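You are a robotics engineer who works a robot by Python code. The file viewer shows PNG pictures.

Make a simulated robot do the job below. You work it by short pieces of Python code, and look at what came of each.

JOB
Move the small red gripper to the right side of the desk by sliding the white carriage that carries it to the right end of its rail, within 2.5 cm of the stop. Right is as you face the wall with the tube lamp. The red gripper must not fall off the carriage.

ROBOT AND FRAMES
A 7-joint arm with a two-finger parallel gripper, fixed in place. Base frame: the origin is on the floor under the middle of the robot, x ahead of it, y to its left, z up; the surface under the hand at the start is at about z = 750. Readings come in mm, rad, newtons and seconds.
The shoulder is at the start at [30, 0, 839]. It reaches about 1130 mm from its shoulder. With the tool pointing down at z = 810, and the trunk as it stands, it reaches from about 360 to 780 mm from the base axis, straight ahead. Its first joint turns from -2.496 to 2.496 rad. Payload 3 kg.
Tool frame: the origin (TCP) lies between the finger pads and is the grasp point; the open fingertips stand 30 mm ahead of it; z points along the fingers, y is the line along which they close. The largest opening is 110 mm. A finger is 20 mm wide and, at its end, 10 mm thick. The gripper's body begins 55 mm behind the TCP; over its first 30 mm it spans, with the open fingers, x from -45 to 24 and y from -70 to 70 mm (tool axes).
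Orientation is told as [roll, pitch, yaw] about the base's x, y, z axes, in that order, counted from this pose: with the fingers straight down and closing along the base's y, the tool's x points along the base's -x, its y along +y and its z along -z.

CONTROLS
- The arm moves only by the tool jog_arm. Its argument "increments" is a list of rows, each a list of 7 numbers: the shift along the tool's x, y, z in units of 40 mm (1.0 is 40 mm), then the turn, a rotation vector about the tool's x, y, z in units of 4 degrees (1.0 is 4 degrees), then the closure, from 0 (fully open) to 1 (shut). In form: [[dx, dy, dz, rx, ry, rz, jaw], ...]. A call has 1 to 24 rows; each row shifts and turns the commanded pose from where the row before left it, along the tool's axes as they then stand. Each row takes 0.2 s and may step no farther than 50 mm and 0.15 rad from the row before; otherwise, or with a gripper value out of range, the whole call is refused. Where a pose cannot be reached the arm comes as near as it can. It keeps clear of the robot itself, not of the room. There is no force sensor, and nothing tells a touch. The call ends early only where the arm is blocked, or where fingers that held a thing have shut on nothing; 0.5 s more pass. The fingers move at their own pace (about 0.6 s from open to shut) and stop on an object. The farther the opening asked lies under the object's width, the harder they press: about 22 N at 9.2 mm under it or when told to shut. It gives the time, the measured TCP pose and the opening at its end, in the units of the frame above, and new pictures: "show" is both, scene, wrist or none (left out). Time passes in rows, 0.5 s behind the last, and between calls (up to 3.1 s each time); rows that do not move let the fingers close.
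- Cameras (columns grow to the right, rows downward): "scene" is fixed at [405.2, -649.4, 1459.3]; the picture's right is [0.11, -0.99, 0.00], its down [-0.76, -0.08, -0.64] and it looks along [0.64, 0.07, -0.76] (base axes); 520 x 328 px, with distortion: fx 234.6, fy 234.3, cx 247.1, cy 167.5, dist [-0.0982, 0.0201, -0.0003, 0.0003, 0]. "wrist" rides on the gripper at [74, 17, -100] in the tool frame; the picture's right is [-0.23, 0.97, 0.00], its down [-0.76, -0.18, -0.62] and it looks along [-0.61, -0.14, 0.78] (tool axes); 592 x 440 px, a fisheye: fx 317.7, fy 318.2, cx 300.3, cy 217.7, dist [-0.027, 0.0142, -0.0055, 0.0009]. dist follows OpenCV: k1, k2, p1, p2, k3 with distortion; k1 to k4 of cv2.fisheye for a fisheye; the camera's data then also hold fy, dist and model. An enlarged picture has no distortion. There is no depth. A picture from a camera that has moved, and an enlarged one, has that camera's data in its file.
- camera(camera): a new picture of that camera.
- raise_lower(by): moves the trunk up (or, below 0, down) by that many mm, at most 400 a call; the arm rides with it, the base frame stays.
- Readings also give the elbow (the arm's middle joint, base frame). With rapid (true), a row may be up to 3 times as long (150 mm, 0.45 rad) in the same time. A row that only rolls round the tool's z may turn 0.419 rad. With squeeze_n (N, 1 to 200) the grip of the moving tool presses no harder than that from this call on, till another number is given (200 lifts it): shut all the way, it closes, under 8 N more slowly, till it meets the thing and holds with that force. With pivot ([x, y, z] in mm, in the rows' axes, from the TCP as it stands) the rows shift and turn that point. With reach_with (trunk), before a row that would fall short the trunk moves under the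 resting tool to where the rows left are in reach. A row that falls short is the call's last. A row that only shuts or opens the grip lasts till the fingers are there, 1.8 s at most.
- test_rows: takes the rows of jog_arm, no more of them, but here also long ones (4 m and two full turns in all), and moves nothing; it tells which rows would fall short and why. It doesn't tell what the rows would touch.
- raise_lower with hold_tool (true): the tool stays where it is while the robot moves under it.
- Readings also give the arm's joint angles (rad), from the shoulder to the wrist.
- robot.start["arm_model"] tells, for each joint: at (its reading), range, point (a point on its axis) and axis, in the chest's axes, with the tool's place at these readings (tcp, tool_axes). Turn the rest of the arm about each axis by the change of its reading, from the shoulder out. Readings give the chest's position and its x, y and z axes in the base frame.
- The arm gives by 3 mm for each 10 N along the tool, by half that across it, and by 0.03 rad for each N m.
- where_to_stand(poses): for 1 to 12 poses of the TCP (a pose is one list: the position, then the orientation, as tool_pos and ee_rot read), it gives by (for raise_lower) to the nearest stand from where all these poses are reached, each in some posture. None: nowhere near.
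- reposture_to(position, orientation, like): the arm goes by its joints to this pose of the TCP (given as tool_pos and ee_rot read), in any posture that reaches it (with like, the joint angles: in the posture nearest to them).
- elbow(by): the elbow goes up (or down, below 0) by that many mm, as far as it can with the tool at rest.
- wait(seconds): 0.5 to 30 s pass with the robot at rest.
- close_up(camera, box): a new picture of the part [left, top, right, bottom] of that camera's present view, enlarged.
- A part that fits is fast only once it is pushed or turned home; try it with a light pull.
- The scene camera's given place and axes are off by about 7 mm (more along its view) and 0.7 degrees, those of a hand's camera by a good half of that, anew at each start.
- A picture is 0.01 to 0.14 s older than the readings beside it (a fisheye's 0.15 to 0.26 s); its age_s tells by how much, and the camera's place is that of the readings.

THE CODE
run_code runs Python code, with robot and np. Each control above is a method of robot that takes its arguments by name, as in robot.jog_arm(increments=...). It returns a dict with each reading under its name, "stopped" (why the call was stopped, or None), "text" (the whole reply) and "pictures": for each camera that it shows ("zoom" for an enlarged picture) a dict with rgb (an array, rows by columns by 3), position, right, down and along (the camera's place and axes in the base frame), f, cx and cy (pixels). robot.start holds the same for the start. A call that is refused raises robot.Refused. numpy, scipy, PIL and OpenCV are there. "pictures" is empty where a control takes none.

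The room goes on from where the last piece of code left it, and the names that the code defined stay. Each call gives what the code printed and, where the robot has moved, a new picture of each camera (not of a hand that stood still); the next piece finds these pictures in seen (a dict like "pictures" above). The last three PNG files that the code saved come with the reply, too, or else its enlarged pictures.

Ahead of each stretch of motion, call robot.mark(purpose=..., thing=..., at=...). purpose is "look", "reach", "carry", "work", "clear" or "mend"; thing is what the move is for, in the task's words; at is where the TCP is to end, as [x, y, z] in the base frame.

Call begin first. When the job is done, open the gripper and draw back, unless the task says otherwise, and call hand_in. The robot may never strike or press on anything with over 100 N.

Request:
begin()

```text
The code runs in /workdir/runs/start0.
clock: 0.0
tool_pos: [520.4, -126.7, 957.6]
ee_rot: [-0.001, 0.001, 0.001]
finger_gap: 109.9
joint angles: [0.127, 0.138, 0.127, 0.396, -0.257, 0.38, -0.124]
elbow: [321.8, -102.4, 1329.2]
trunk travel left (down, up): [-217.0, 273.0]
chest position: [-0.1, 0.3, 922.4]
chest axes: [[1.0, -0.0002, -0.0005], [0.0002, 1.0, 0.0], [0.0005, 0.0, 1.0]]
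at 0 s; pictures: scene, wrist
```

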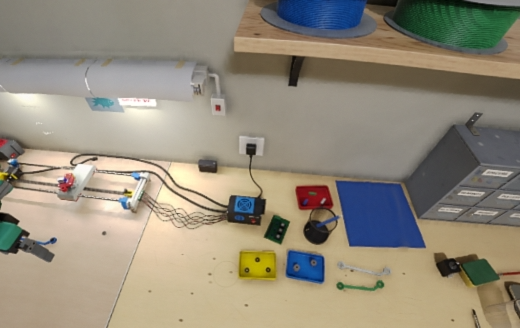

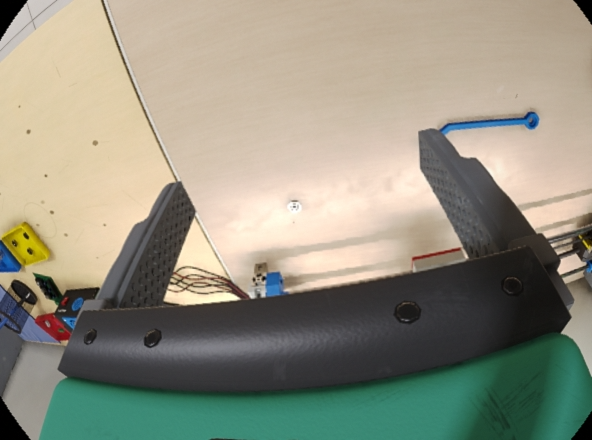

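```python
import json
s=robot.start
print({k:v for k,v in s.items() if k not in('pictures',)})
for k,p in s['pictures'].items(): print(k,{a:b for a,b in p.items() if a!='rgb'})
z1=robot.close_up(camera='scene',box=[0,130,170,240])
z2=robot.close_up(camera='scene',box=[40,155,120,210])
z3=robot.close_up(camera='scene',box=[95,160,175,220])
for z in(z1,z2,z3):
  print({a:b for a,b in z['pictures']['zoom'].items() if a!='rgb'},z['pictures']['zoom']['rgb'].shape)
```

```text
{'stopped': None, 'text': 'clock: 0.0\ntool_pos: [520.4, -126.7, 957.6]\nee_rot: [-0.001, 0.001, 0.001]\nfinger_gap: 109.9\njoint angles: [0.127, 0.138, 0.127, 0.396, -0.257, 0.38, -0.124]\nelbow: [321.8, -102.4, 1329.2]\ntrunk travel left (down, up): [-217.0, 273.0]\nchest position: [-0.1, 0.3, 922.4]\nchest axes: [[1.0, -0.0002, -0.0005], [0.0002, 1.0, 0.0], [0.0005, 0.0, 1.0]]', 'clock': 0.0, 'tool_pos': [520.4, -126.7, 957.6], 'ee_rot': [-0.001, 0.001, 0.001], 'finger_gap': 109.9, 'joint angles': [0.127, 0.138, 0.127, 0.396, -0.257, 0.38, -0.124], 'elbow': [321.8, -102.4, 1329.2], 'trunk travel left (down, up)': [-217.0, 273.0], 'chest position': [-0.1, 0.3, 922.4], 'chest axes': [[1.0, -0.0002, -0.0005], [0.0002, 1.0, 0.0], [0.0005, 0.0, 1.0]], 'arm_model': {'at': [0.12811, 0.13701, 0.12706, 0.39671, -0.25569, 0.38135, -0.12339], 'range': [[-2.46091, 2.46091], [-0.41888, 0.64577], [-0.62832, 0.62832], [-0.29671, 0.64577], [-2.86234, 2.86234], [-0.68068, 0.68068], [-3.00197, 3.00197]], 'point': [[29.6, 0.0, -83.5], [58.5, -3.7, 142.1], [114.1, -20.1, 273.5], [322.5, -101.6, 406.6], [387.5, -109.7, 376.8], [520.6, -126.2, 232.0], [520.6, -126.2, 172.0]], 'axis': [[0.0005, 0.0, -1.0], [0.3834, 2.9754, 0.0001], [1.8187, -0.2343, -0.7983], [0.893, 3.7884, 0.9225], [0.9036, -0.1124, -0.4133], [0.3706, 2.977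, 0.001], [0.0007, 0.0002, -1.0]], 'slides': [False, False, False, False, False, False, False], 'tcp': [520.7, -126.2, 37.0], 'tool_axes': [[-1.0, 0.0005, -0.0007], [0.0005, 1.0, 0.0002], [0.0007, 0.0002, -1.0]]}}
scene {'position': array([ 405.2, -649.4, 1459.3]), 'right': array([ 0.1109, -0.9938,  0.    ]), 'down': array([-0.7601, -0.0848, -0.6442]), 'along': array([ 0.6403,  0.0715, -0.7648]), 'f': 234.6, 'cx': 247.1, 'cy': 167.5, 'fy': 234.3, 'dist': array([-0.0982,  0.0201, -0.0003,  0.0003,  0.    ]), 'model': 'radial', 'age_s': 0.106}
wrist {'position': array([ 446.3, -108.8, 1056.5]), 'right': array([2.276e-01, 9.738e-01, 5.000e-04]), 'down': array([ 0.7616, -0.1784,  0.6231]), 'along': array([ 0.6068, -0.1414, -0.7821]), 'f': 317.7, 'cx': 300.3, 'cy': 217.7, 'fy': 318.2, 'dist': array([-0.027 ,  0.0142, -0.0055,  0.0009]), 'model': 'fisheye', 'age_s': 0.241}
{'position': array([ 405.2, -649.4, 1459.3]), 'right': array([ 0.1109, -0.9938,  0.    ]), 'down': array([-0.7601, -0.0848, -0.6442]), 'along': array([ 0.6403,  0.0715, -0.7648]), 'f': 617.4, 'cx': 725.1, 'cy': 111.6, 'age_s': 0.106} (327, 520, 3)
{'position': array([ 405.2, -649.4, 1459.3]), 'right': array([ 0.1109, -0.9938,  0.    ]), 'down': array([-0.7601, -0.0848, -0.6442]), 'along': array([ 0.6403,  0.0715, -0.7648]), 'f': 1288.5, 'cx': 1235.2, 'cy': 73.8, 'age_s': 0.106} (327, 520, 3)
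{'position': array([ 405.2, -649.4, 1459.3]), 'right': array([ 0.1109, -0.9938,  0.    ]), 'down': array([-0.7601, -0.0848, -0.6442]), 'along': array([ 0.6403,  0.0715, -0.7648]), 'f': 1221.5, 'cx': 864.6, 'cy': 40.4, 'age_s': 0.106} (327, 520, 3)
at 0 s; pictures: 002_zoom.png, 003_zoom.png, 004_zoom.png
```

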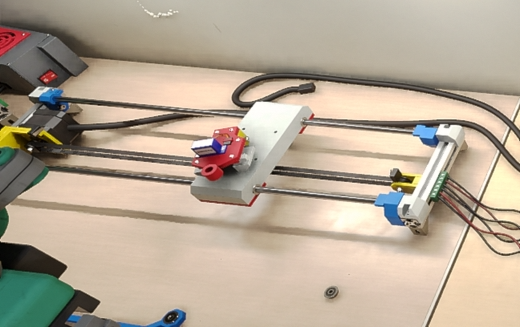

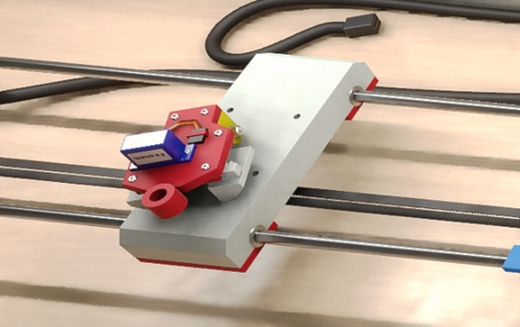

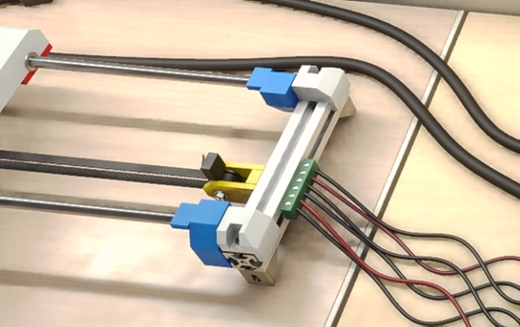

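```python
import cv2
from PIL import Image
def ray(p,u,v):
    fy=p.get('fy',p['f'])
    K=np.array([[p['f'],0,p['cx']],[0,fy,p['cy']],[0,0,1]])
    pt=np.array([[[u,v]]],float)
    m=p.get('model')
    if m=='fisheye': x,y=cv2.fisheye.undistortPoints(pt,K,np.array(p['dist']))[0,0]
    elif m: x,y=cv2.undistortPointsIter(pt,K,np.array(p['dist']),None,None,(3,100,1e-9))[0,0]
    else: x,y=(u-p['cx'])/p['f'],(v-p['cy'])/fy
    d=x*np.array(p['right'])+y*np.array(p['down'])+np.array(p['along'])
    return np.array(p['position'],float),d/np.linalg.norm(d)
def onz(p,u,v,z):
    o,d=ray(p,u,v); return o+d*(z-o[2])/d[2]
def tri(*rs):
    A=np.zeros((3,3));b=np.zeros(3)
    for o,d in rs:
        M=np.eye(3)-np.outer(d,d);A+=M;b+=M@o
    X=np.linalg.solve(A,b)
    return X,[np.linalg.norm(np.cross(X-o,d)) for o,d in rs]
def proj(p,X):
    X=np.atleast_2d(X).astype(float)-p['position']
    c=np.stack([X@p['right'],X@p['down'],X@p['along']],1)
    fy=p.get('fy',p['f'])
    K=np.array([[p['f'],0,p['cx']],[0,fy,p['cy']],[0,0,1]])
    m=p.get('model')
    if m=='fisheye': return cv2.fisheye.projectPoints(c[:,None,:],np.zeros(3),np.zeros(3),K,np.array(p['dist']))[0][:,0]
    return cv2.projectPoints(c,np.zeros(3),np.zeros(3),K,np.array(p['dist']) if m else None)[0][:,0]
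np.set_printoptions(precision=1,suppress=True)
Z1,Z2,Z3=[z['pictures']['zoom'] for z in(z1,z2,z3)]
W1=robot.close_up(camera='wrist',box=[220,190,340,310])['pictures']['zoom']
W2=robot.close_up(camera='wrist',box=[390,220,490,290])['pictures']['zoom']
W3=robot.close_up(camera='wrist',box=[492,200,592,300])['pictures']['zoom']
```

```text
at 0 s; pictures: 005_zoom.png, 006_zoom.png, 007_zoom.png
```

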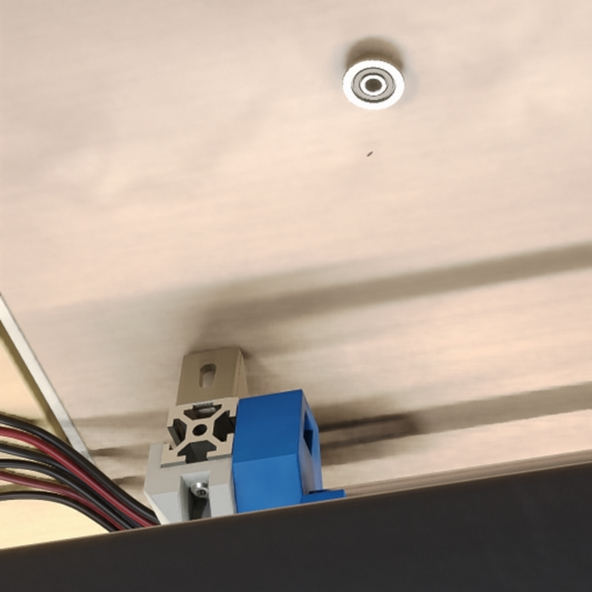

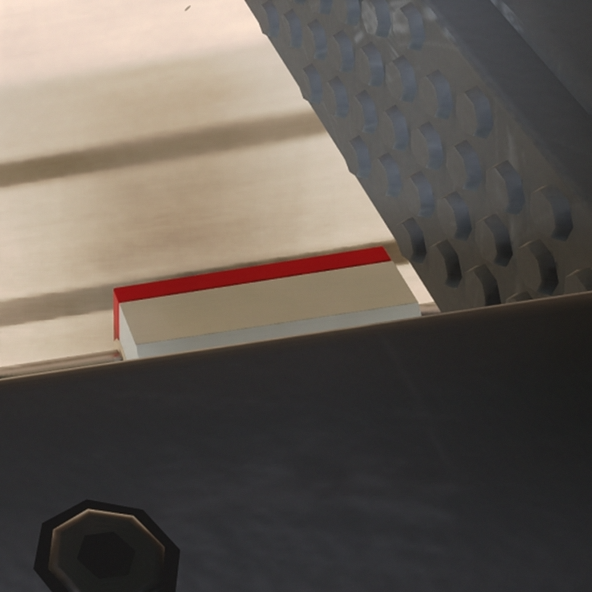

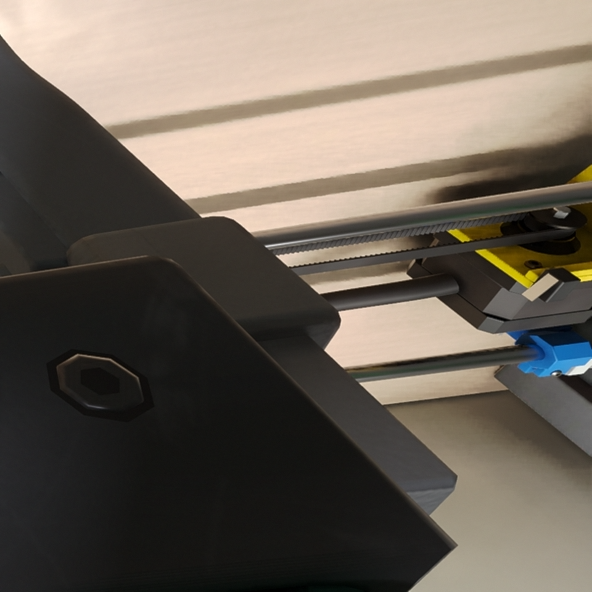

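```python
print('bearing',tri(ray(W1,373,85),ray(Z1,331,291)))
print('extr',tri(ray(W1,200,430),ray(Z3,242,261)))
print('red BR',tri(ray(W2,114,288),ray(Z2,243,272)))
print('red BL',tri(ray(W2,385,247),ray(Z2,139,261)))
print('white R',tri(ray(W2,136,344),ray(Z2,226,257)))
print('white L',tri(ray(W2,417,303),ray(Z2,120,245)))
def big(p,name,k=2):
    Image.fromarray(p['rgb']).resize((p['rgb'].shape[1]*k,p['rgb'].shape[0]*k),Image.LANCZOS).save(name)
Z4=robot.close_up(camera='scene',box=[48,160,108,204])['pictures']['zoom']
big(Z4,'a.png');big(Z3,'b.png');big(Z1,'c.png')
```

```text
bearing (array([ 652.9, -161.6,  774.7]), [np.float64(3.0798405682606425), np.float64(3.0798405682605865)])
extr (array([ 737.4, -229.1,  797.2]), [np.float64(3.308941615790923), np.float64(3.308941615790823)])
red BR (array([729.5, -37.2, 811.7]), [np.float64(4.608642118578804), np.float64(4.608642118578785)])
red BL (array([729.9,  26.8, 811.8]), [np.float64(4.832627376873417), np.float64(4.8326273768735595)])
white R (array([729.7, -37.4, 828.9]), [np.float64(3.9119890839221485), np.float64(3.9119890839221325)])
white L (array([730.1,  26.4, 829.3]), [np.float64(4.488948340688907), np.float64(4.48894834068899)])
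at 0 s; pictures: a.png, b.png, c.png
```

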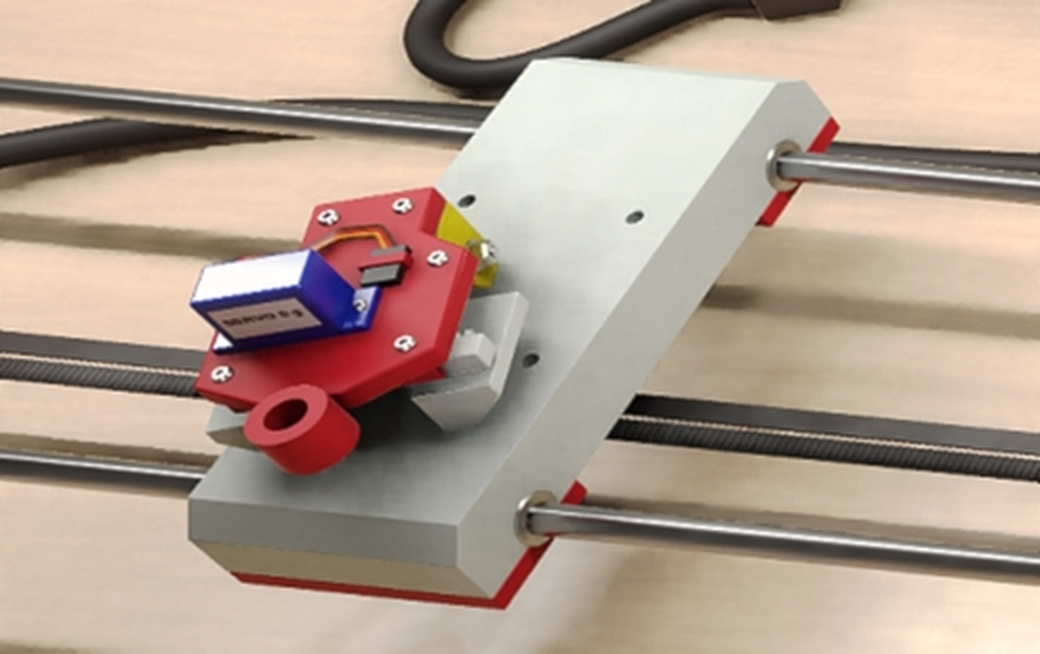

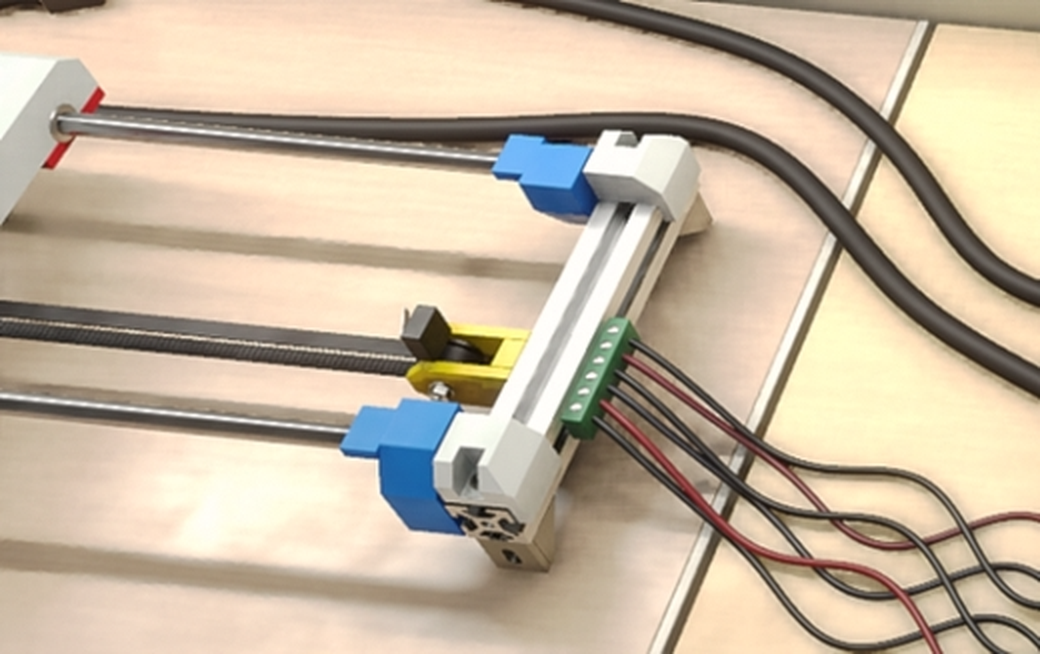

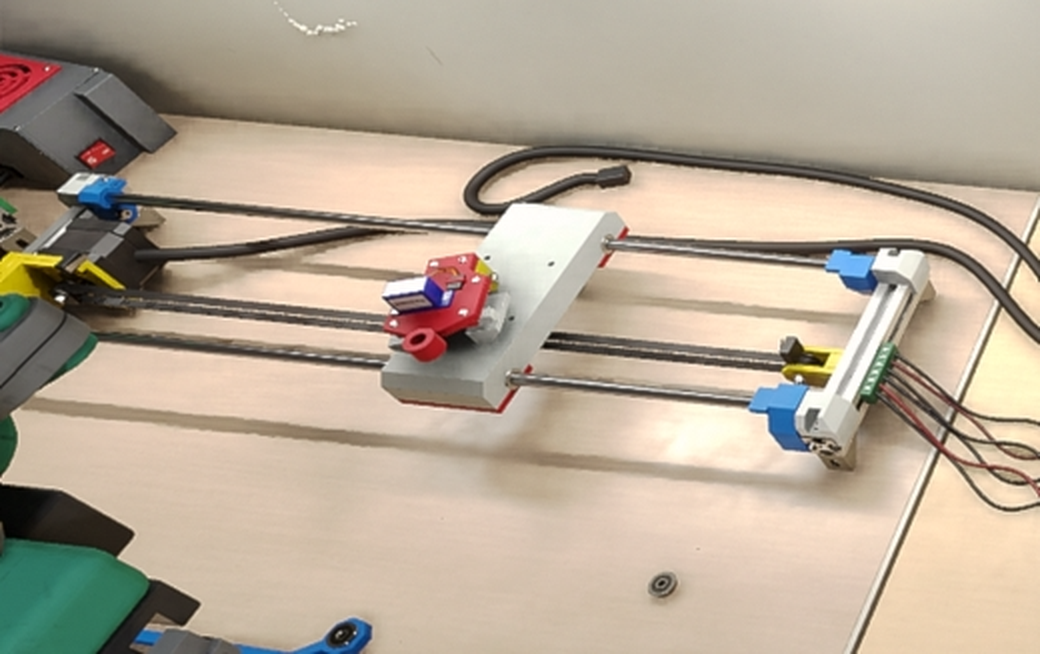

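```python
def onplane(p,u,v,ax,val):
    o,d=ray(p,u,v); return o+d*(val-o[ax])/d[ax]
h=lambda u,v:(u/2-0.25,v/2-0.25)
a=onz(Z4,*h(457,566),829);b=onz(Z4,*h(189,537),829);print(a,b)
yR=a[1]
for n,uv in dict(topNR=(459,525),redB=(505,609),rodN=(535,518),rodF=(783,165),topFR=(778,81),chFR=(807,81),redF=(840,127),beltT=(630,402),beltB=(614,428)).items():
    print(n,onplane(Z4,*h(*uv),1,yR))
zt=onplane(Z4,*h(459,525),1,yR)[2]; zr=onplane(Z4,*h(535,518),1,yR)[2]
for n,uv in dict(topNL=(189,497),topFL=(535,58),topFR=(778,81),jawL=(222,446),jawR=(443,430)).items(): print(n,onz(Z4,*h(*uv),zt))
for uv in [(100,335),(380,362),(515,378),(750,402),(125,200),(490,229),(612,243),(826,261)]: print('rod',onz(Z1,*h(*uv),zr))
for uv in [(342,447),(360,407),(494,170),(511,136)]: print('tab',onz(Z3,*h(*uv),zr+8))
for uv in [(405,338),(416,307)]: print('sw',onz(Z3,*h(*uv),zr),onz(Z3,*h(*uv),zr+8))
Z5=robot.close_up(camera='scene',box=[0,215,80,270])['pictures']['zoom']
im=cv2.resize(Z5['rgb'],None,fx=2,fy=2,interpolation=cv2.INTER_CUBIC)
T=np.array(s['tool_pos'])
pts=[T+[dx,dy,-30] for dx in(-10,10) for dy in(-65,-55,55,65)]
for u,v in proj(Z5,pts): cv2.circle(im,(int(u*2),int(v*2)),3,(255,0,0),-1)
Image.fromarray(im).save('a.png')
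W0=s['pictures']['wrist']
im=cv2.resize(W0['rgb'],None,fx=2,fy=2,interpolation=cv2.INTER_CUBIC)
for u,v in proj(W0,pts): cv2.circle(im,(int(u*2),int(v*2)),3,(255,0,0),-1)
Image.fromarray(im).save('b.png')
```

```text
[734.3 -31.9 829. ] [734.8  33.9 829. ]
topNR [741.2 -31.9 835.3]
redB [734.3 -31.9 810.4]
rodN [754.  -31.9 818.7]
rodF [860.4 -31.9 819.4]
topFR [874.2 -31.9 836.3]
chFR [880.6 -31.9 828.8]
redF [879.8 -31.9 811.4]
beltT [789.4 -31.9 815.6]
beltB [782.1 -31.9 815. ]
topNL [741.5  34.1 835.3]
topFL [875.3  35.  835.3]
topFR [874.9 -30.9 835.3]
jawL [755.4  35.9 835.3]
jawR [765.3 -12.2 835.3]
rod [755.9 246.6 818.7]
rod [756.5  57.6 818.7]
rod [754.8 -32.5 818.7]
rod [ 754.4 -184.   818.7]
rod [861.4 321.2 818.7]
rod [864.8  55.3 818.7]
rod [862.4 -33.3 818.7]
rod [ 863.6 -182.4  818.7]
tab [ 745.7 -191.6  826.7]
tab [ 759.8 -190.3  826.7]
tab [ 851.9 -191.   826.7]
tab [ 866.3 -190.4  826.7]
sw [ 790.2 -186.6  818.7] [ 785.4 -192.4  826.7]
sw [ 801.9 -184.6  818.7] [ 796.9 -190.4  826.7]
at 0 s; pictures: a.png, b.png
```

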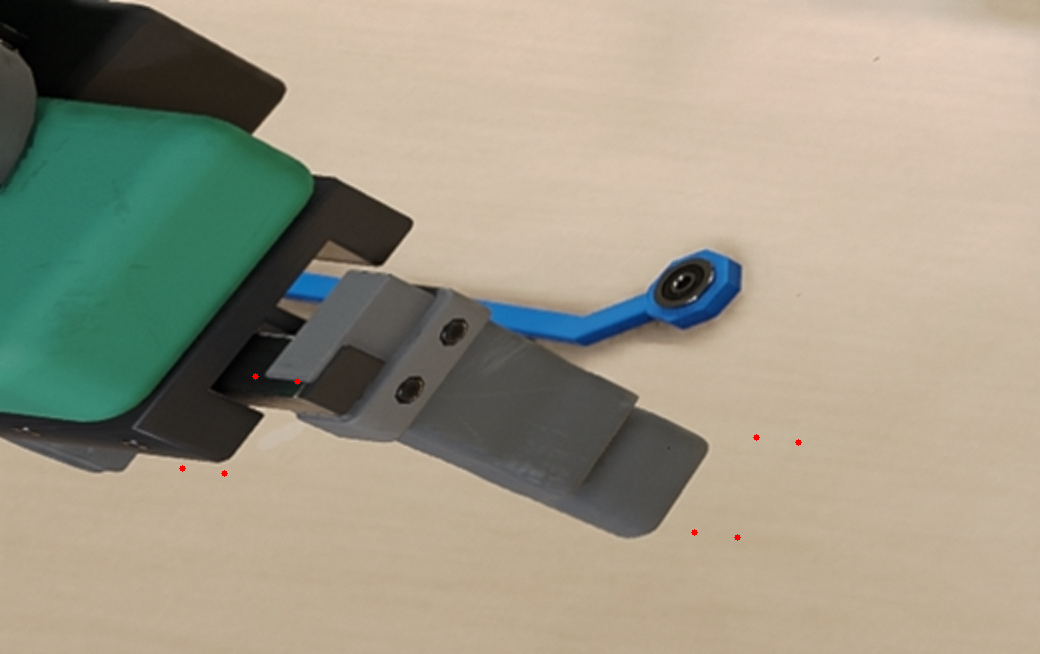

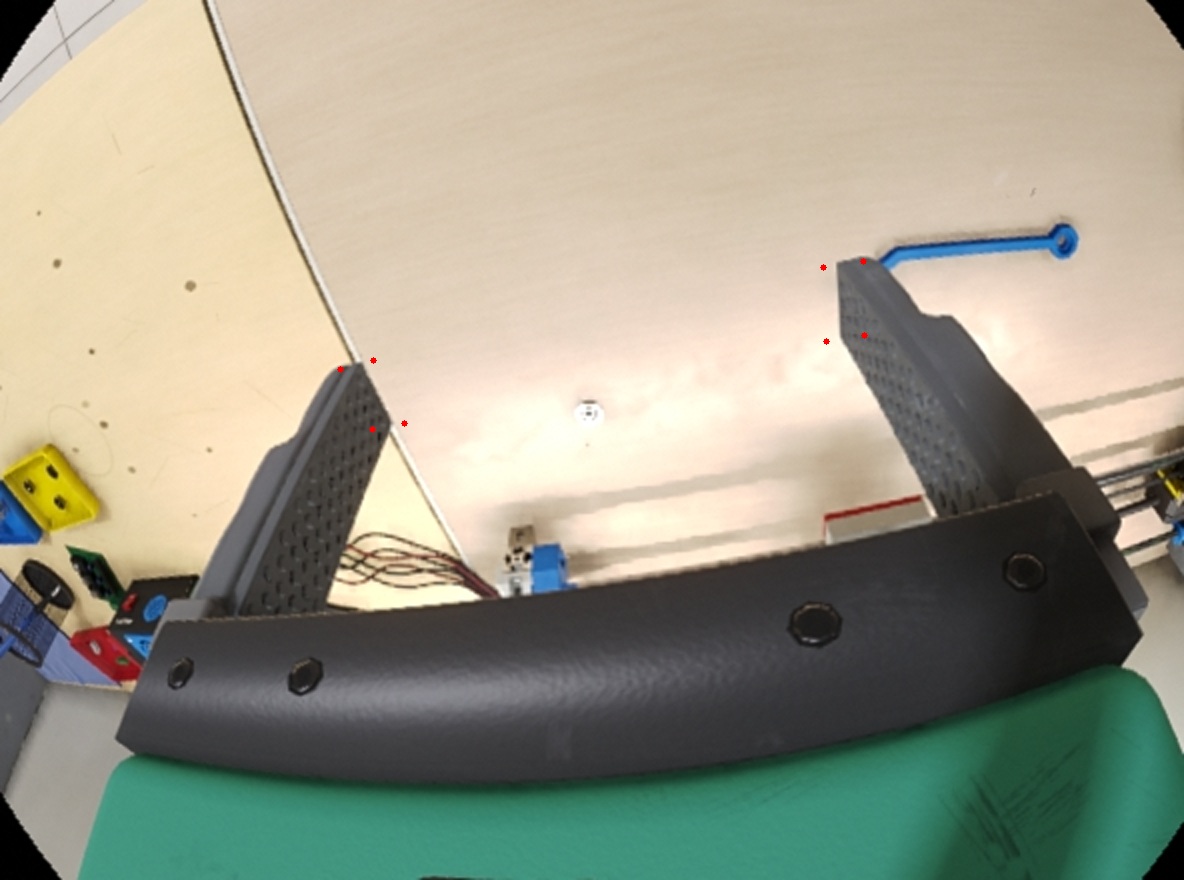

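```python
from scipy.spatial.transform import Rotation as Rot
from scipy.optimize import least_squares
def corr(p,c):
    q=dict(p);R=Rot.from_rotvec(c[3:]).as_matrix()
    q['position']=p['position']+c[:3]
    for k in('right','down','along'):q[k]=R@p[k]
    return q
pairs=[((W1,373,85),(Z1,331,291)),((W1,200,430),(Z3,242,261)),((W2,114,288),(Z2,243,272)),((W2,385,247),(Z2,139,261)),((W2,136,344),(Z2,226,257)),((W2,417,303),(Z2,120,245))]
def res(c,pr=False):
    r=list(c[:3]/7)+list(c[3:]/0.012)
    for i,(w,z) in enumerate(pairs):
        X,e=tri(ray(*w),ray(corr(z[0],c),*z[1:]));r.append(e[0]/1.5)
        if i==0:r.append((X[2]-757)/6)
        if pr:print(X,e[0])
    o,d=ray(corr(Z5,c),*h(682,490)); r+=list(np.cross(T+[0,-64,-28]-o,d)/2.5)
    return r
C=least_squares(res,np.zeros(6),x_scale=[7]*3+[.01]*3).x;print(C[:3],np.degrees(C[3:]));res(C,True)
R0=np.diag([-1.,1,-1])
def RofE(e): return Rot.from_euler('xyz',e).as_matrix()@R0
def rows_from(P,R,poses,jaws):
    rows=[]
    for (p,r),j in zip(poses,jaws):
        rows.append([float(x) for x in list(R.T@(p-P)/40)+list(np.degrees(Rot.from_matrix(R.T@r).as_rotvec())/4)+[j]]);P,R=p,r
    return rows
def ease(n): 
    t=np.arange(1,n+1)/n; return t*t*(3-2*t)
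P=np.array(s['tool_pos']);R=RofE(s['ee_rot'])
tilt=np.radians(35)
Rg=RofE([0,-tilt,0]);print(Rg[:,2]*100)
Pg=np.array([695.,66,865])
E=ease(12)
rv=Rot.from_matrix(R.T@Rg).as_rotvec()
poses=[(P+(Pg-P)*e,R@Rot.from_rotvec(rv*e).as_matrix()) for e in E]
rows=rows_from(P,R,poses,[1]*12)
print(robot.test_rows(increments=rows)['text'])
more=[(Pg,Rg),(np.array([735.,66,818]),Rg),(np.array([735.,-20,818]),Rg),(np.array([735.,-110,818]),Rg)]
print(robot.test_rows(increments=rows_from(P,R,more,[1]*4))['text'])
```

```text
[ 0.9 -5.4 -2.4] [-0.4  0.  -0.3]
[ 661.7 -165.   759. ] 0.9483668312218901
[ 746.3 -234.9  785.4] 0.35135725618134067
[741.5 -35.8 795.9] 0.2517263323757761
[742.8  31.3 794.7] 0.14371262719201208
[741.3 -36.2 814.3] 0.6334768794602961
[742.5  30.4 813.6] 0.6736605566956982
[ 57.4   0.  -81.9]
every row is in reach
every row is in reach
at 0 s; pictures: scene, wrist
```

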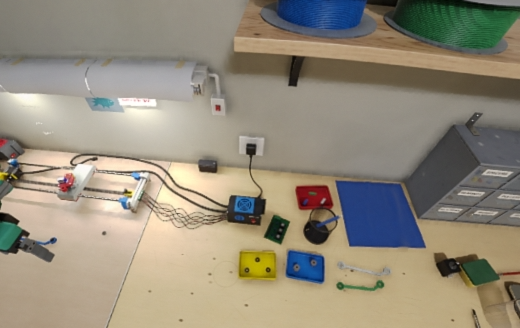

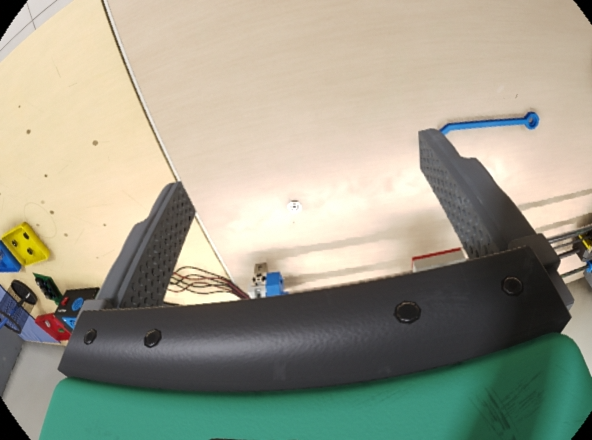

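```python
Pg=np.array([697.,58,881])
poses=[(P+(Pg-P)*e,R@Rot.from_rotvec(rv*e).as_matrix()) for e in E]
robot.mark(purpose='reach',thing='white carriage',at=Pg.tolist())
r=robot.jog_arm(increments=rows_from(P,R,poses,[1]*12),show='both');print(r['text'])
```

```text
clock: 3.6
tool_pos: [699.3, 59.2, 881.0]
ee_rot: [0.004, -0.608, -0.005]
finger_gap: 0.1
joint angles: [-0.075, 0.208, -0.049, 0.435, -0.045, 0.059, 0.202]
elbow: [400.4, 51.0, 1252.2]
joints allow a turn about the tool's z of: [3.491, -4.014]
trunk travel left (down, up): [-217.0, 273.0]
chest position: [0.0, 0.3, 922.4]
chest axes: [[1.0, -0.0002, -0.0006], [0.0002, 1.0, 0.0], [0.0006, 0.0, 1.0]]
at 4 s; pictures: scene, wrist
```

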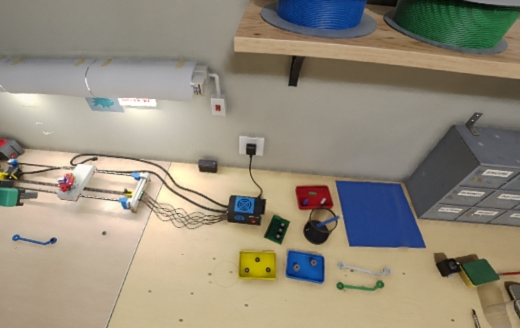

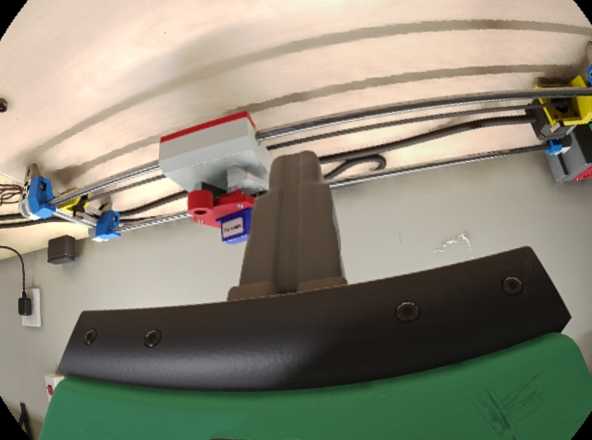

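```python
W4=robot.close_up(camera='wrist',box=[150,95,330,255])['pictures']['zoom']
W5=robot.close_up(camera='wrist',box=[0,145,130,255])['pictures']['zoom']
Z6=robot.close_up(camera='scene',box=[0,160,100,223])['pictures']['zoom']
big(W4,'a.png');big(W5,'b.png');big(Z6,'c.png')
print(W4['position'],r['pictures']['wrist']['position'])
```

```text
[580.   77.1 920.8] [580.   77.1 920.8]
at 4 s; pictures: a.png, b.png, c.png
```

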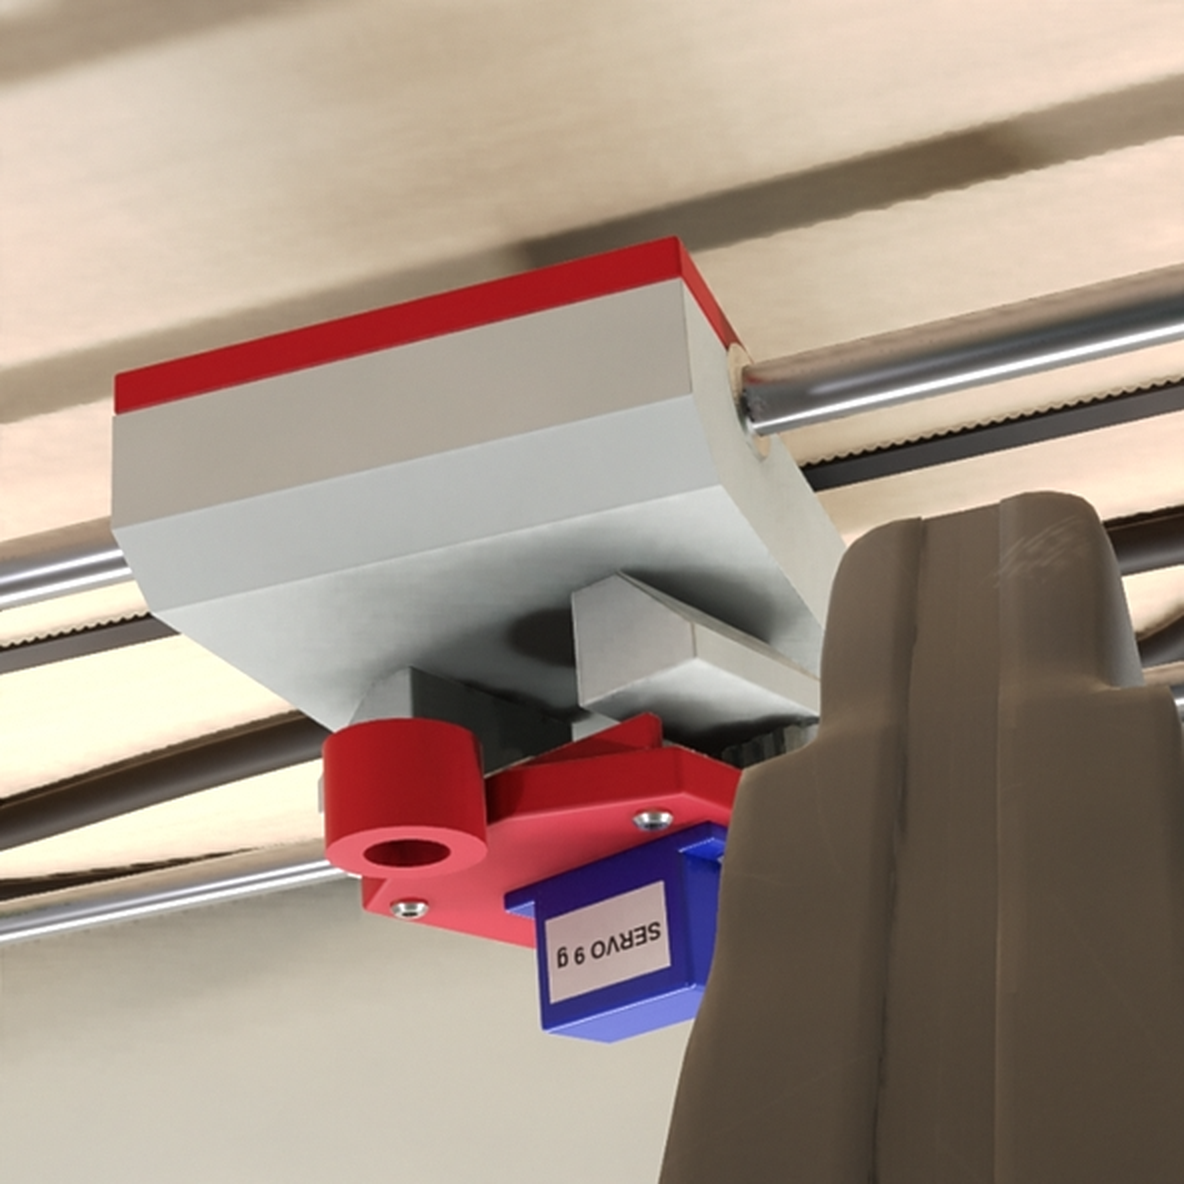

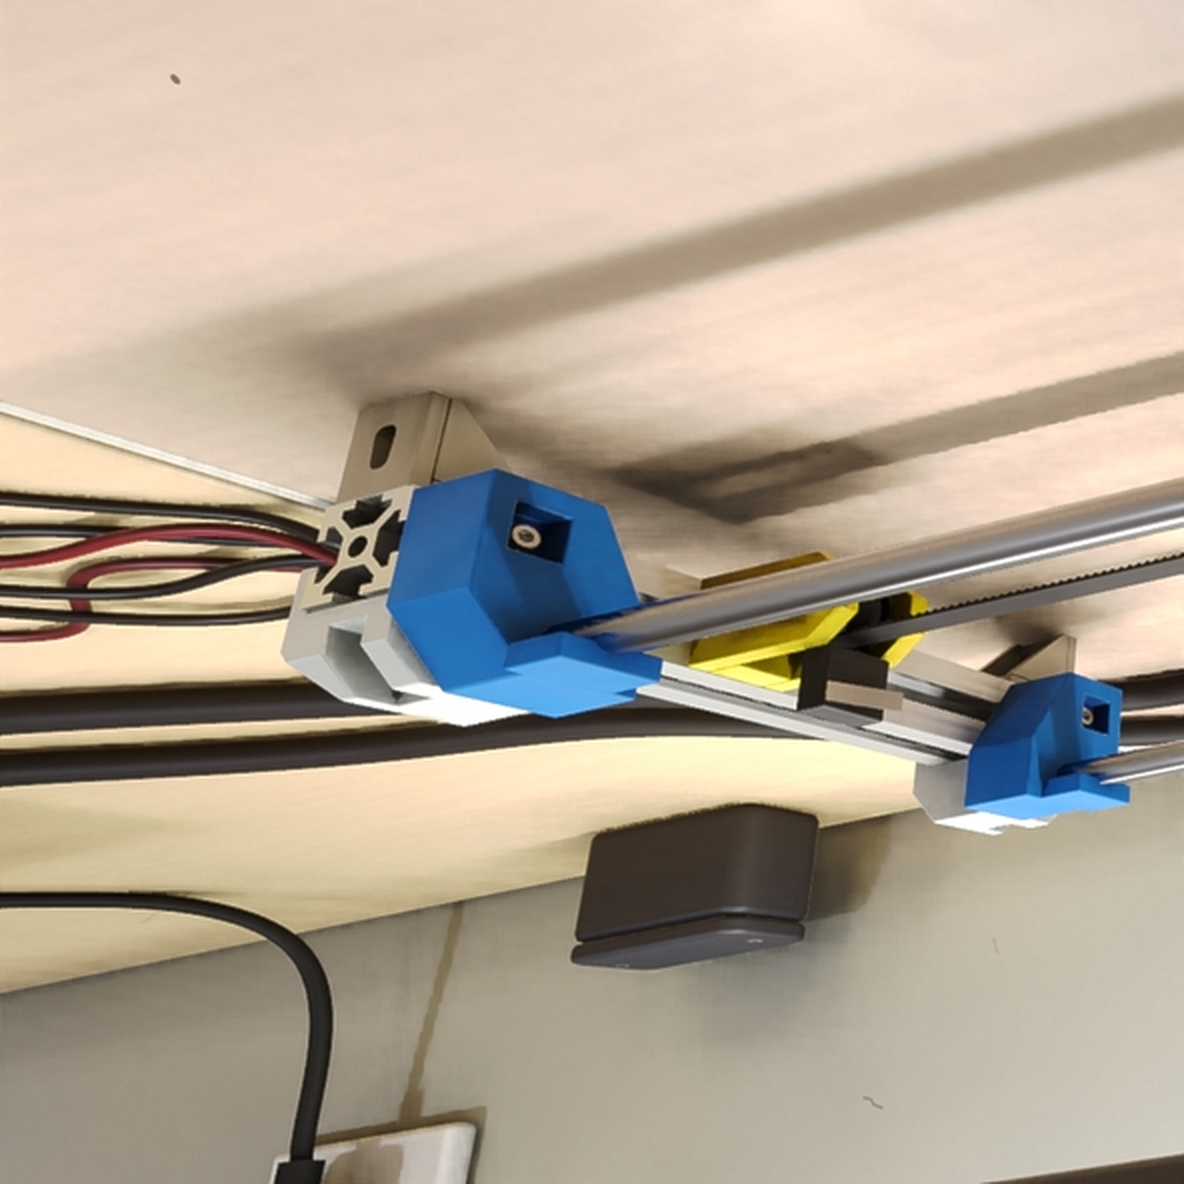

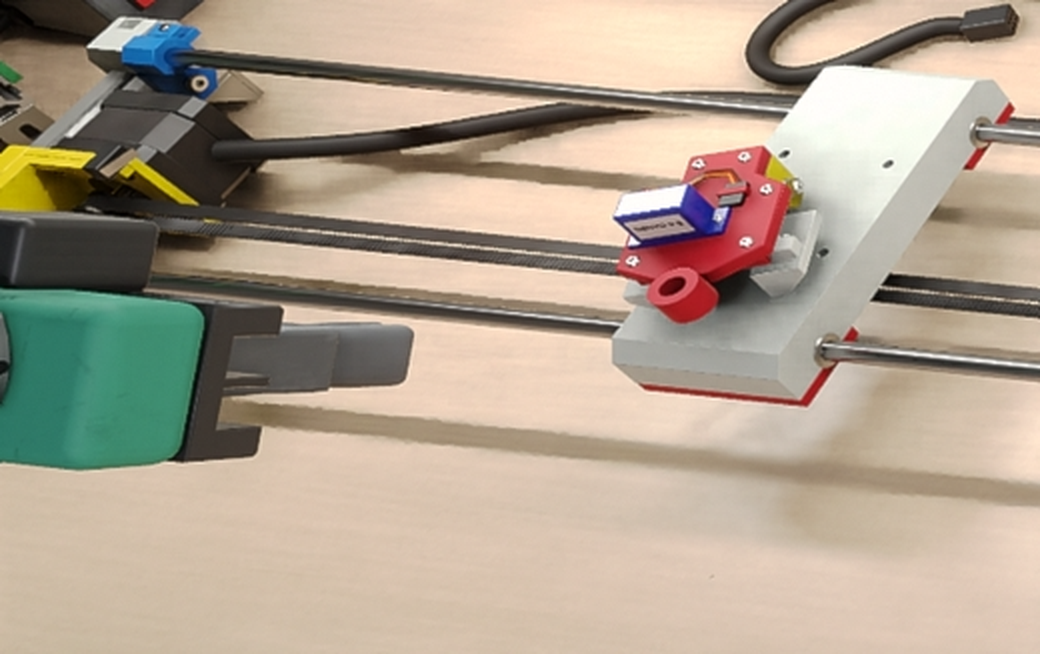

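```python
def corrw(p,c):
    B=np.stack([p['right'],p['down'],p['along']],1)
    return corr(p,np.r_[B@c[:3],B@c[3:]])
def cray(c,p,u,v):
    return ray(corr(p,c[:6]) if p['position'][2]>1400 else corrw(p,c[6:]),u,v)
H=lambda p,u,v:(p,*h(u,v))
F=dict(bearing=list(pairs[0]),extr=list(pairs[1])+[H(W5,357,544)],redR=list(pairs[2])+[H(W4,115,374)],redL=list(pairs[3])+[H(W4,678,236)],
 whR=list(pairs[4])+[H(W4,112,529)],whL=list(pairs[5])+[H(W4,693,394)],topR=[H(W4,153,614),H(Z4,459,525)],topL=[H(W4,722,486),H(Z4,189,497)],
 ring=[H(W4,407,851),H(Z4,286,414)],scrL=[H(W4,653,822),H(Z4,220,373)],scrR=[H(W4,409,911),H(Z4,404,343)],
 tabN1=[H(W5,556,717),H(Z3,342,447)],tabN2=[H(W5,660,680),H(Z3,360,407)],foot=[H(W5,433,391),(W1,240,347)],foot2=[H(W5,361,407),(W1,184,353),H(Z3,549,571)])
use=[k for k in F if not k.startswith('tab')]
def res2(c):
    rr=list(c[:3]/7)+list(c[3:6]/0.012)+list(c[6:9]/3)+list(c[9:]/0.006)
    for k in use:
        rs=[cray(c,*o) for o in F[k]];X,e=tri(*rs)
        for o,d in rs: rr+=list(np.cross(X-o,d)/(0.002*np.linalg.norm(X-o)))
    o,d=cray(c,*H(Z5,682,490)); rr+=list(np.cross(T+[0,-66,-28]-o,d)/3)
    return rr
C2=least_squares(res2,np.zeros(12),x_scale=([7]*3+[.01]*3)*2).x;print(C2[:3],np.degrees(C2[3:6]),C2[6:9],np.degrees(C2[9:]))
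for k in F:
    X,e=tri(*[cray(C2,*o) for o in F[k]]);print(k,X,np.array(e))
cs=lambda p:corr(p,C2[:6]);cw=lambda p:corrw(p,C2[6:])
yR=tri(*[cray(C2,*o) for o in F['whR']])[0][1];yL=tri(*[cray(C2,*o) for o in F['whL']])[0][1]
print('rod',onplane(cs(Z4),*h(535,518),1,yR),onplane(cw(W4),*h(750,400),1,yL))
for n,a,b in [('tab top near',(562,657),(342,447)),('tab bottom near',(562,632),(346,457)),('tab top far',(660,680),(360,407)),('Ftab near',(1081,790),(494,170)),('Ftab far',(1129,800),(511,136)),('sw',(826,705),(401,338)),('lever',(902,710),(407,309))]:
    print(n,tri(cray(C2,*H(W5,*a)),cray(C2,*H(Z3,*b))))
print('jaw',tri(cray(C2,*H(W4,696,657)),cray(C2,*H(Z4,207,430))))
print('plate',tri(cray(C2,*H(W4,686,791)),cray(C2,*H(Z4,195,387))))
P1=np.array(r['tool_pos']);R1=RofE(r['ee_rot'])
def ontool(p,u,v,x=10):
    o,d=ray(p,u,v);o=R1.T@(o-P1);d=R1.T@d;return o+d*(x-o[0])/d[0]
for uv in[(850,545),(920,517),(1000,500),(1095,515),(820,735),(745,768),(660,1180),(1140,685)]: print(uv,ontool(cw(W4),*h(*uv)))
X,e=tri(cray(C2,*H(W4,850,540)),cray(C2,*H(Z6,404,383)));print('tip',R1.T@(X-P1),e)
```

```text
[ 2.3 -4.8 -2.5] [-0.5  0.1 -0.1] [0.6 0.6 4.2] [ 0.1 -0.1 -0.2]
bearing [ 661.5 -165.3  758.1] [0.3 0.3]
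extr [ 746.5 -234.4  783.5] [0.3 0.1 0.2]
redR [740.  -36.9 795.1] [0.3 0.3 0.2]
redL [740.   28.6 795. ] [0.2 0.3 0.3]
whR [740.  -37.3 813.6] [0.4 0.8 0.4]
whL [740.3  28.2 813.4] [0.3 0.4 0.1]
topR [747.5 -37.4 820.4] [0.1 0.1]
topL [747.4  28.3 820.4] [0. 0.]
ring [753.9 -11.6 851.2] [0.1 0.1]
scrL [763.7  12.1 849.4] [0.1 0.1]
scrR [776.4 -23.6 849.4] [0.1 0.1]
tabN1 [ 753.6 -198.9  817.2] [4. 4.]
tabN2 [ 768.3 -194.6  809.4] [0.5 0.5]
foot [ 746.7 -225.7  754.2] [0.1 0.1]
foot2 [ 747.2 -243.2  752.9] [0.2 0.3 0.2]
rod [760.5 -37.3 803.1] [762.1  28.2 801.2]
tab top near (array([ 754.1, -195.8,  809.4]), [np.float64(0.5278312710814975), np.float64(0.5278312710813764)])
tab bottom near (array([ 753.2, -195.6,  805. ]), [np.float64(0.574838714768202), np.float64(0.574838714768142)])
tab top far (array([ 768.3, -194.6,  809.4]), [np.float64(0.4998266385691309), np.float64(0.4998266385690644)])
Ftab near (array([ 862.1, -195.3,  809.1]), [np.float64(0.4786261357155558), np.float64(0.4786261357154247)])
Ftab far (array([ 876.6, -194.7,  808.8]), [np.float64(0.25627858294978273), np.float64(0.25627858294984524)])
sw (array([ 796.4, -192.9,  806.1]), [np.float64(0.7691394742866525), np.float64(0.769139474286648)])
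lever (array([ 808.4, -188.5,  804.5]), [np.float64(0.86988575916772), np.float64(0.8698857591679267)])
jaw (array([757.1,  20.9, 834.5]), [np.float64(0.26716442591907025), np.float64(0.26716442591914036)])
plate (array([760.5,  17.2, 847.8]), [np.float64(0.04004921728248926), np.float64(0.040049217282497815)])
(850, 545) [10.  -9.2 27.6]
(920, 517) [10.  -3.8 29.8]
(1000, 500) [10.   2.5 29.9]
(1095, 515) [10.   9.7 24.2]
(820, 735) [10.  -9.4  1.7]
(745, 768) [ 10.  -14.3  -0.5]
(660, 1180) [ 10.  -14.5 -36.1]
(1140, 685) [10.  11.7  0.2]
tip [11.9 -8.4 24.3] [np.float64(0.14018020556540675), np.float64(0.1401802055654205)]
at 4 s; pictures: none, as the robot has not moved
```

```python
Pc=np.array([732.,47,831.5])
poses=[(Pg+(Pc-Pg)*e,Rg) for e in ease(6)]
robot.mark(purpose='reach',thing='white carriage',at=Pc.tolist())
r=robot.jog_arm(increments=rows_from(Pg,Rg,poses,[1]*6),show='both');print(r['text'])
W6=robot.close_up(camera='wrist',box=[160,110,360,290])['pictures']['zoom']
Z7=robot.close_up(camera='scene',box=[10,160,110,223])['pictures']['zoom']
```

```text
clock: 5.2
tool_pos: [733.5, 46.7, 831.8]
ee_rot: [0.004, -0.606, -0.005]
finger_gap: 0.1
joint angles: [-0.045, 0.26, -0.044, 0.401, -0.058, 0.049, 0.187]
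elbow: [440.3, 43.1, 1205.5]
joints allow a turn about the tool's z of: [3.491, -3.84]
trunk travel left (down, up): [-217.0, 273.0]
chest position: [0.1, 0.3, 922.4]
chest axes: [[1.0, -0.0001, -0.0007], [0.0001, 1.0, 0.0], [0.0007, 0.0, 1.0]]
at 5 s; pictures: scene, wrist, 019_zoom.png, 020_zoom.png
```

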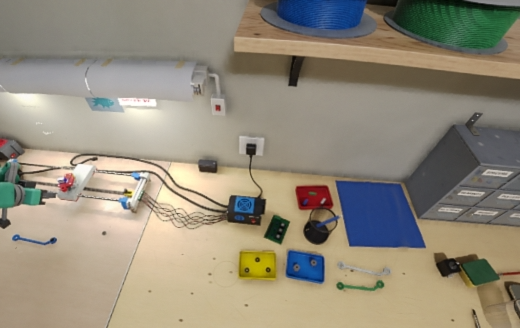

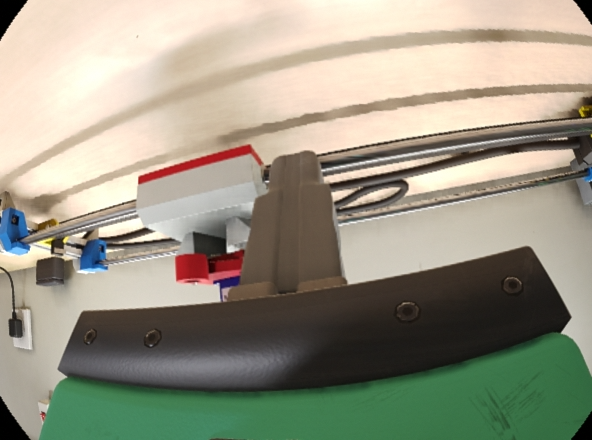

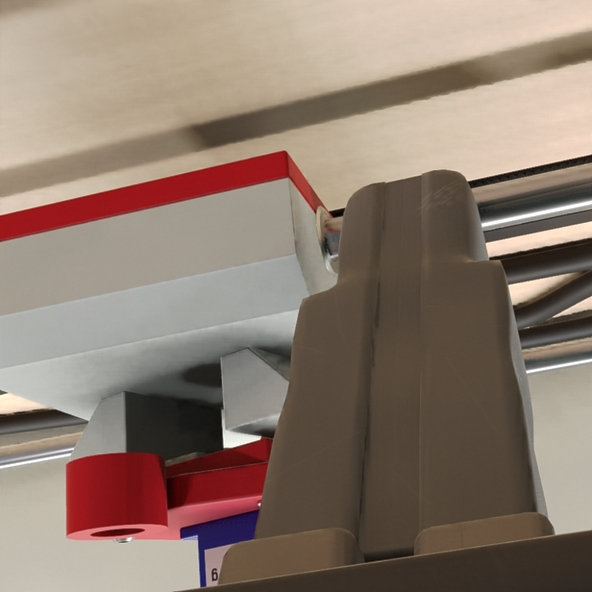

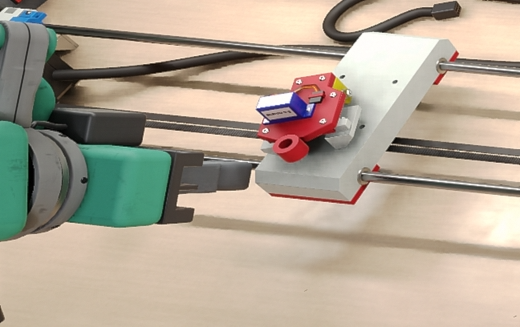

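```python
Pe=np.array([732.,-107,831.5])
poses=[(Pc+(Pe-Pc)*e,Rg) for e in ease(22)]
robot.mark(purpose='work',thing='white carriage',at=Pe.tolist())
r=robot.jog_arm(increments=rows_from(Pc,Rg,poses,[1]*22),show='both');print(r['text'])
W7=robot.close_up(camera='wrist',box=[60,110,340,310])['pictures']['zoom']
Z8=robot.close_up(camera='scene',box=[85,160,170,218])['pictures']['zoom']
big(W7,'a.png');big(Z8,'b.png')
```

```text
clock: 9.9
tool_pos: [733.7, -106.1, 831.6]
ee_rot: [0.005, -0.608, -0.003]
finger_gap: 0.1
joint angles: [0.017, 0.264, 0.19, 0.386, -0.258, 0.066, -0.133]
elbow: [429.5, -101.4, 1196.1]
joints allow a turn about the tool's z of: [4.014, -3.142]
trunk travel left (down, up): [-217.0, 273.0]
chest position: [0.0, 0.4, 922.3]
chest axes: [[1.0, 0.0, -0.0007], [0.0, 1.0, -0.0001], [0.0007, 0.0001, 1.0]]
at 10 s; pictures: scene, wrist, a.png, b.png
```

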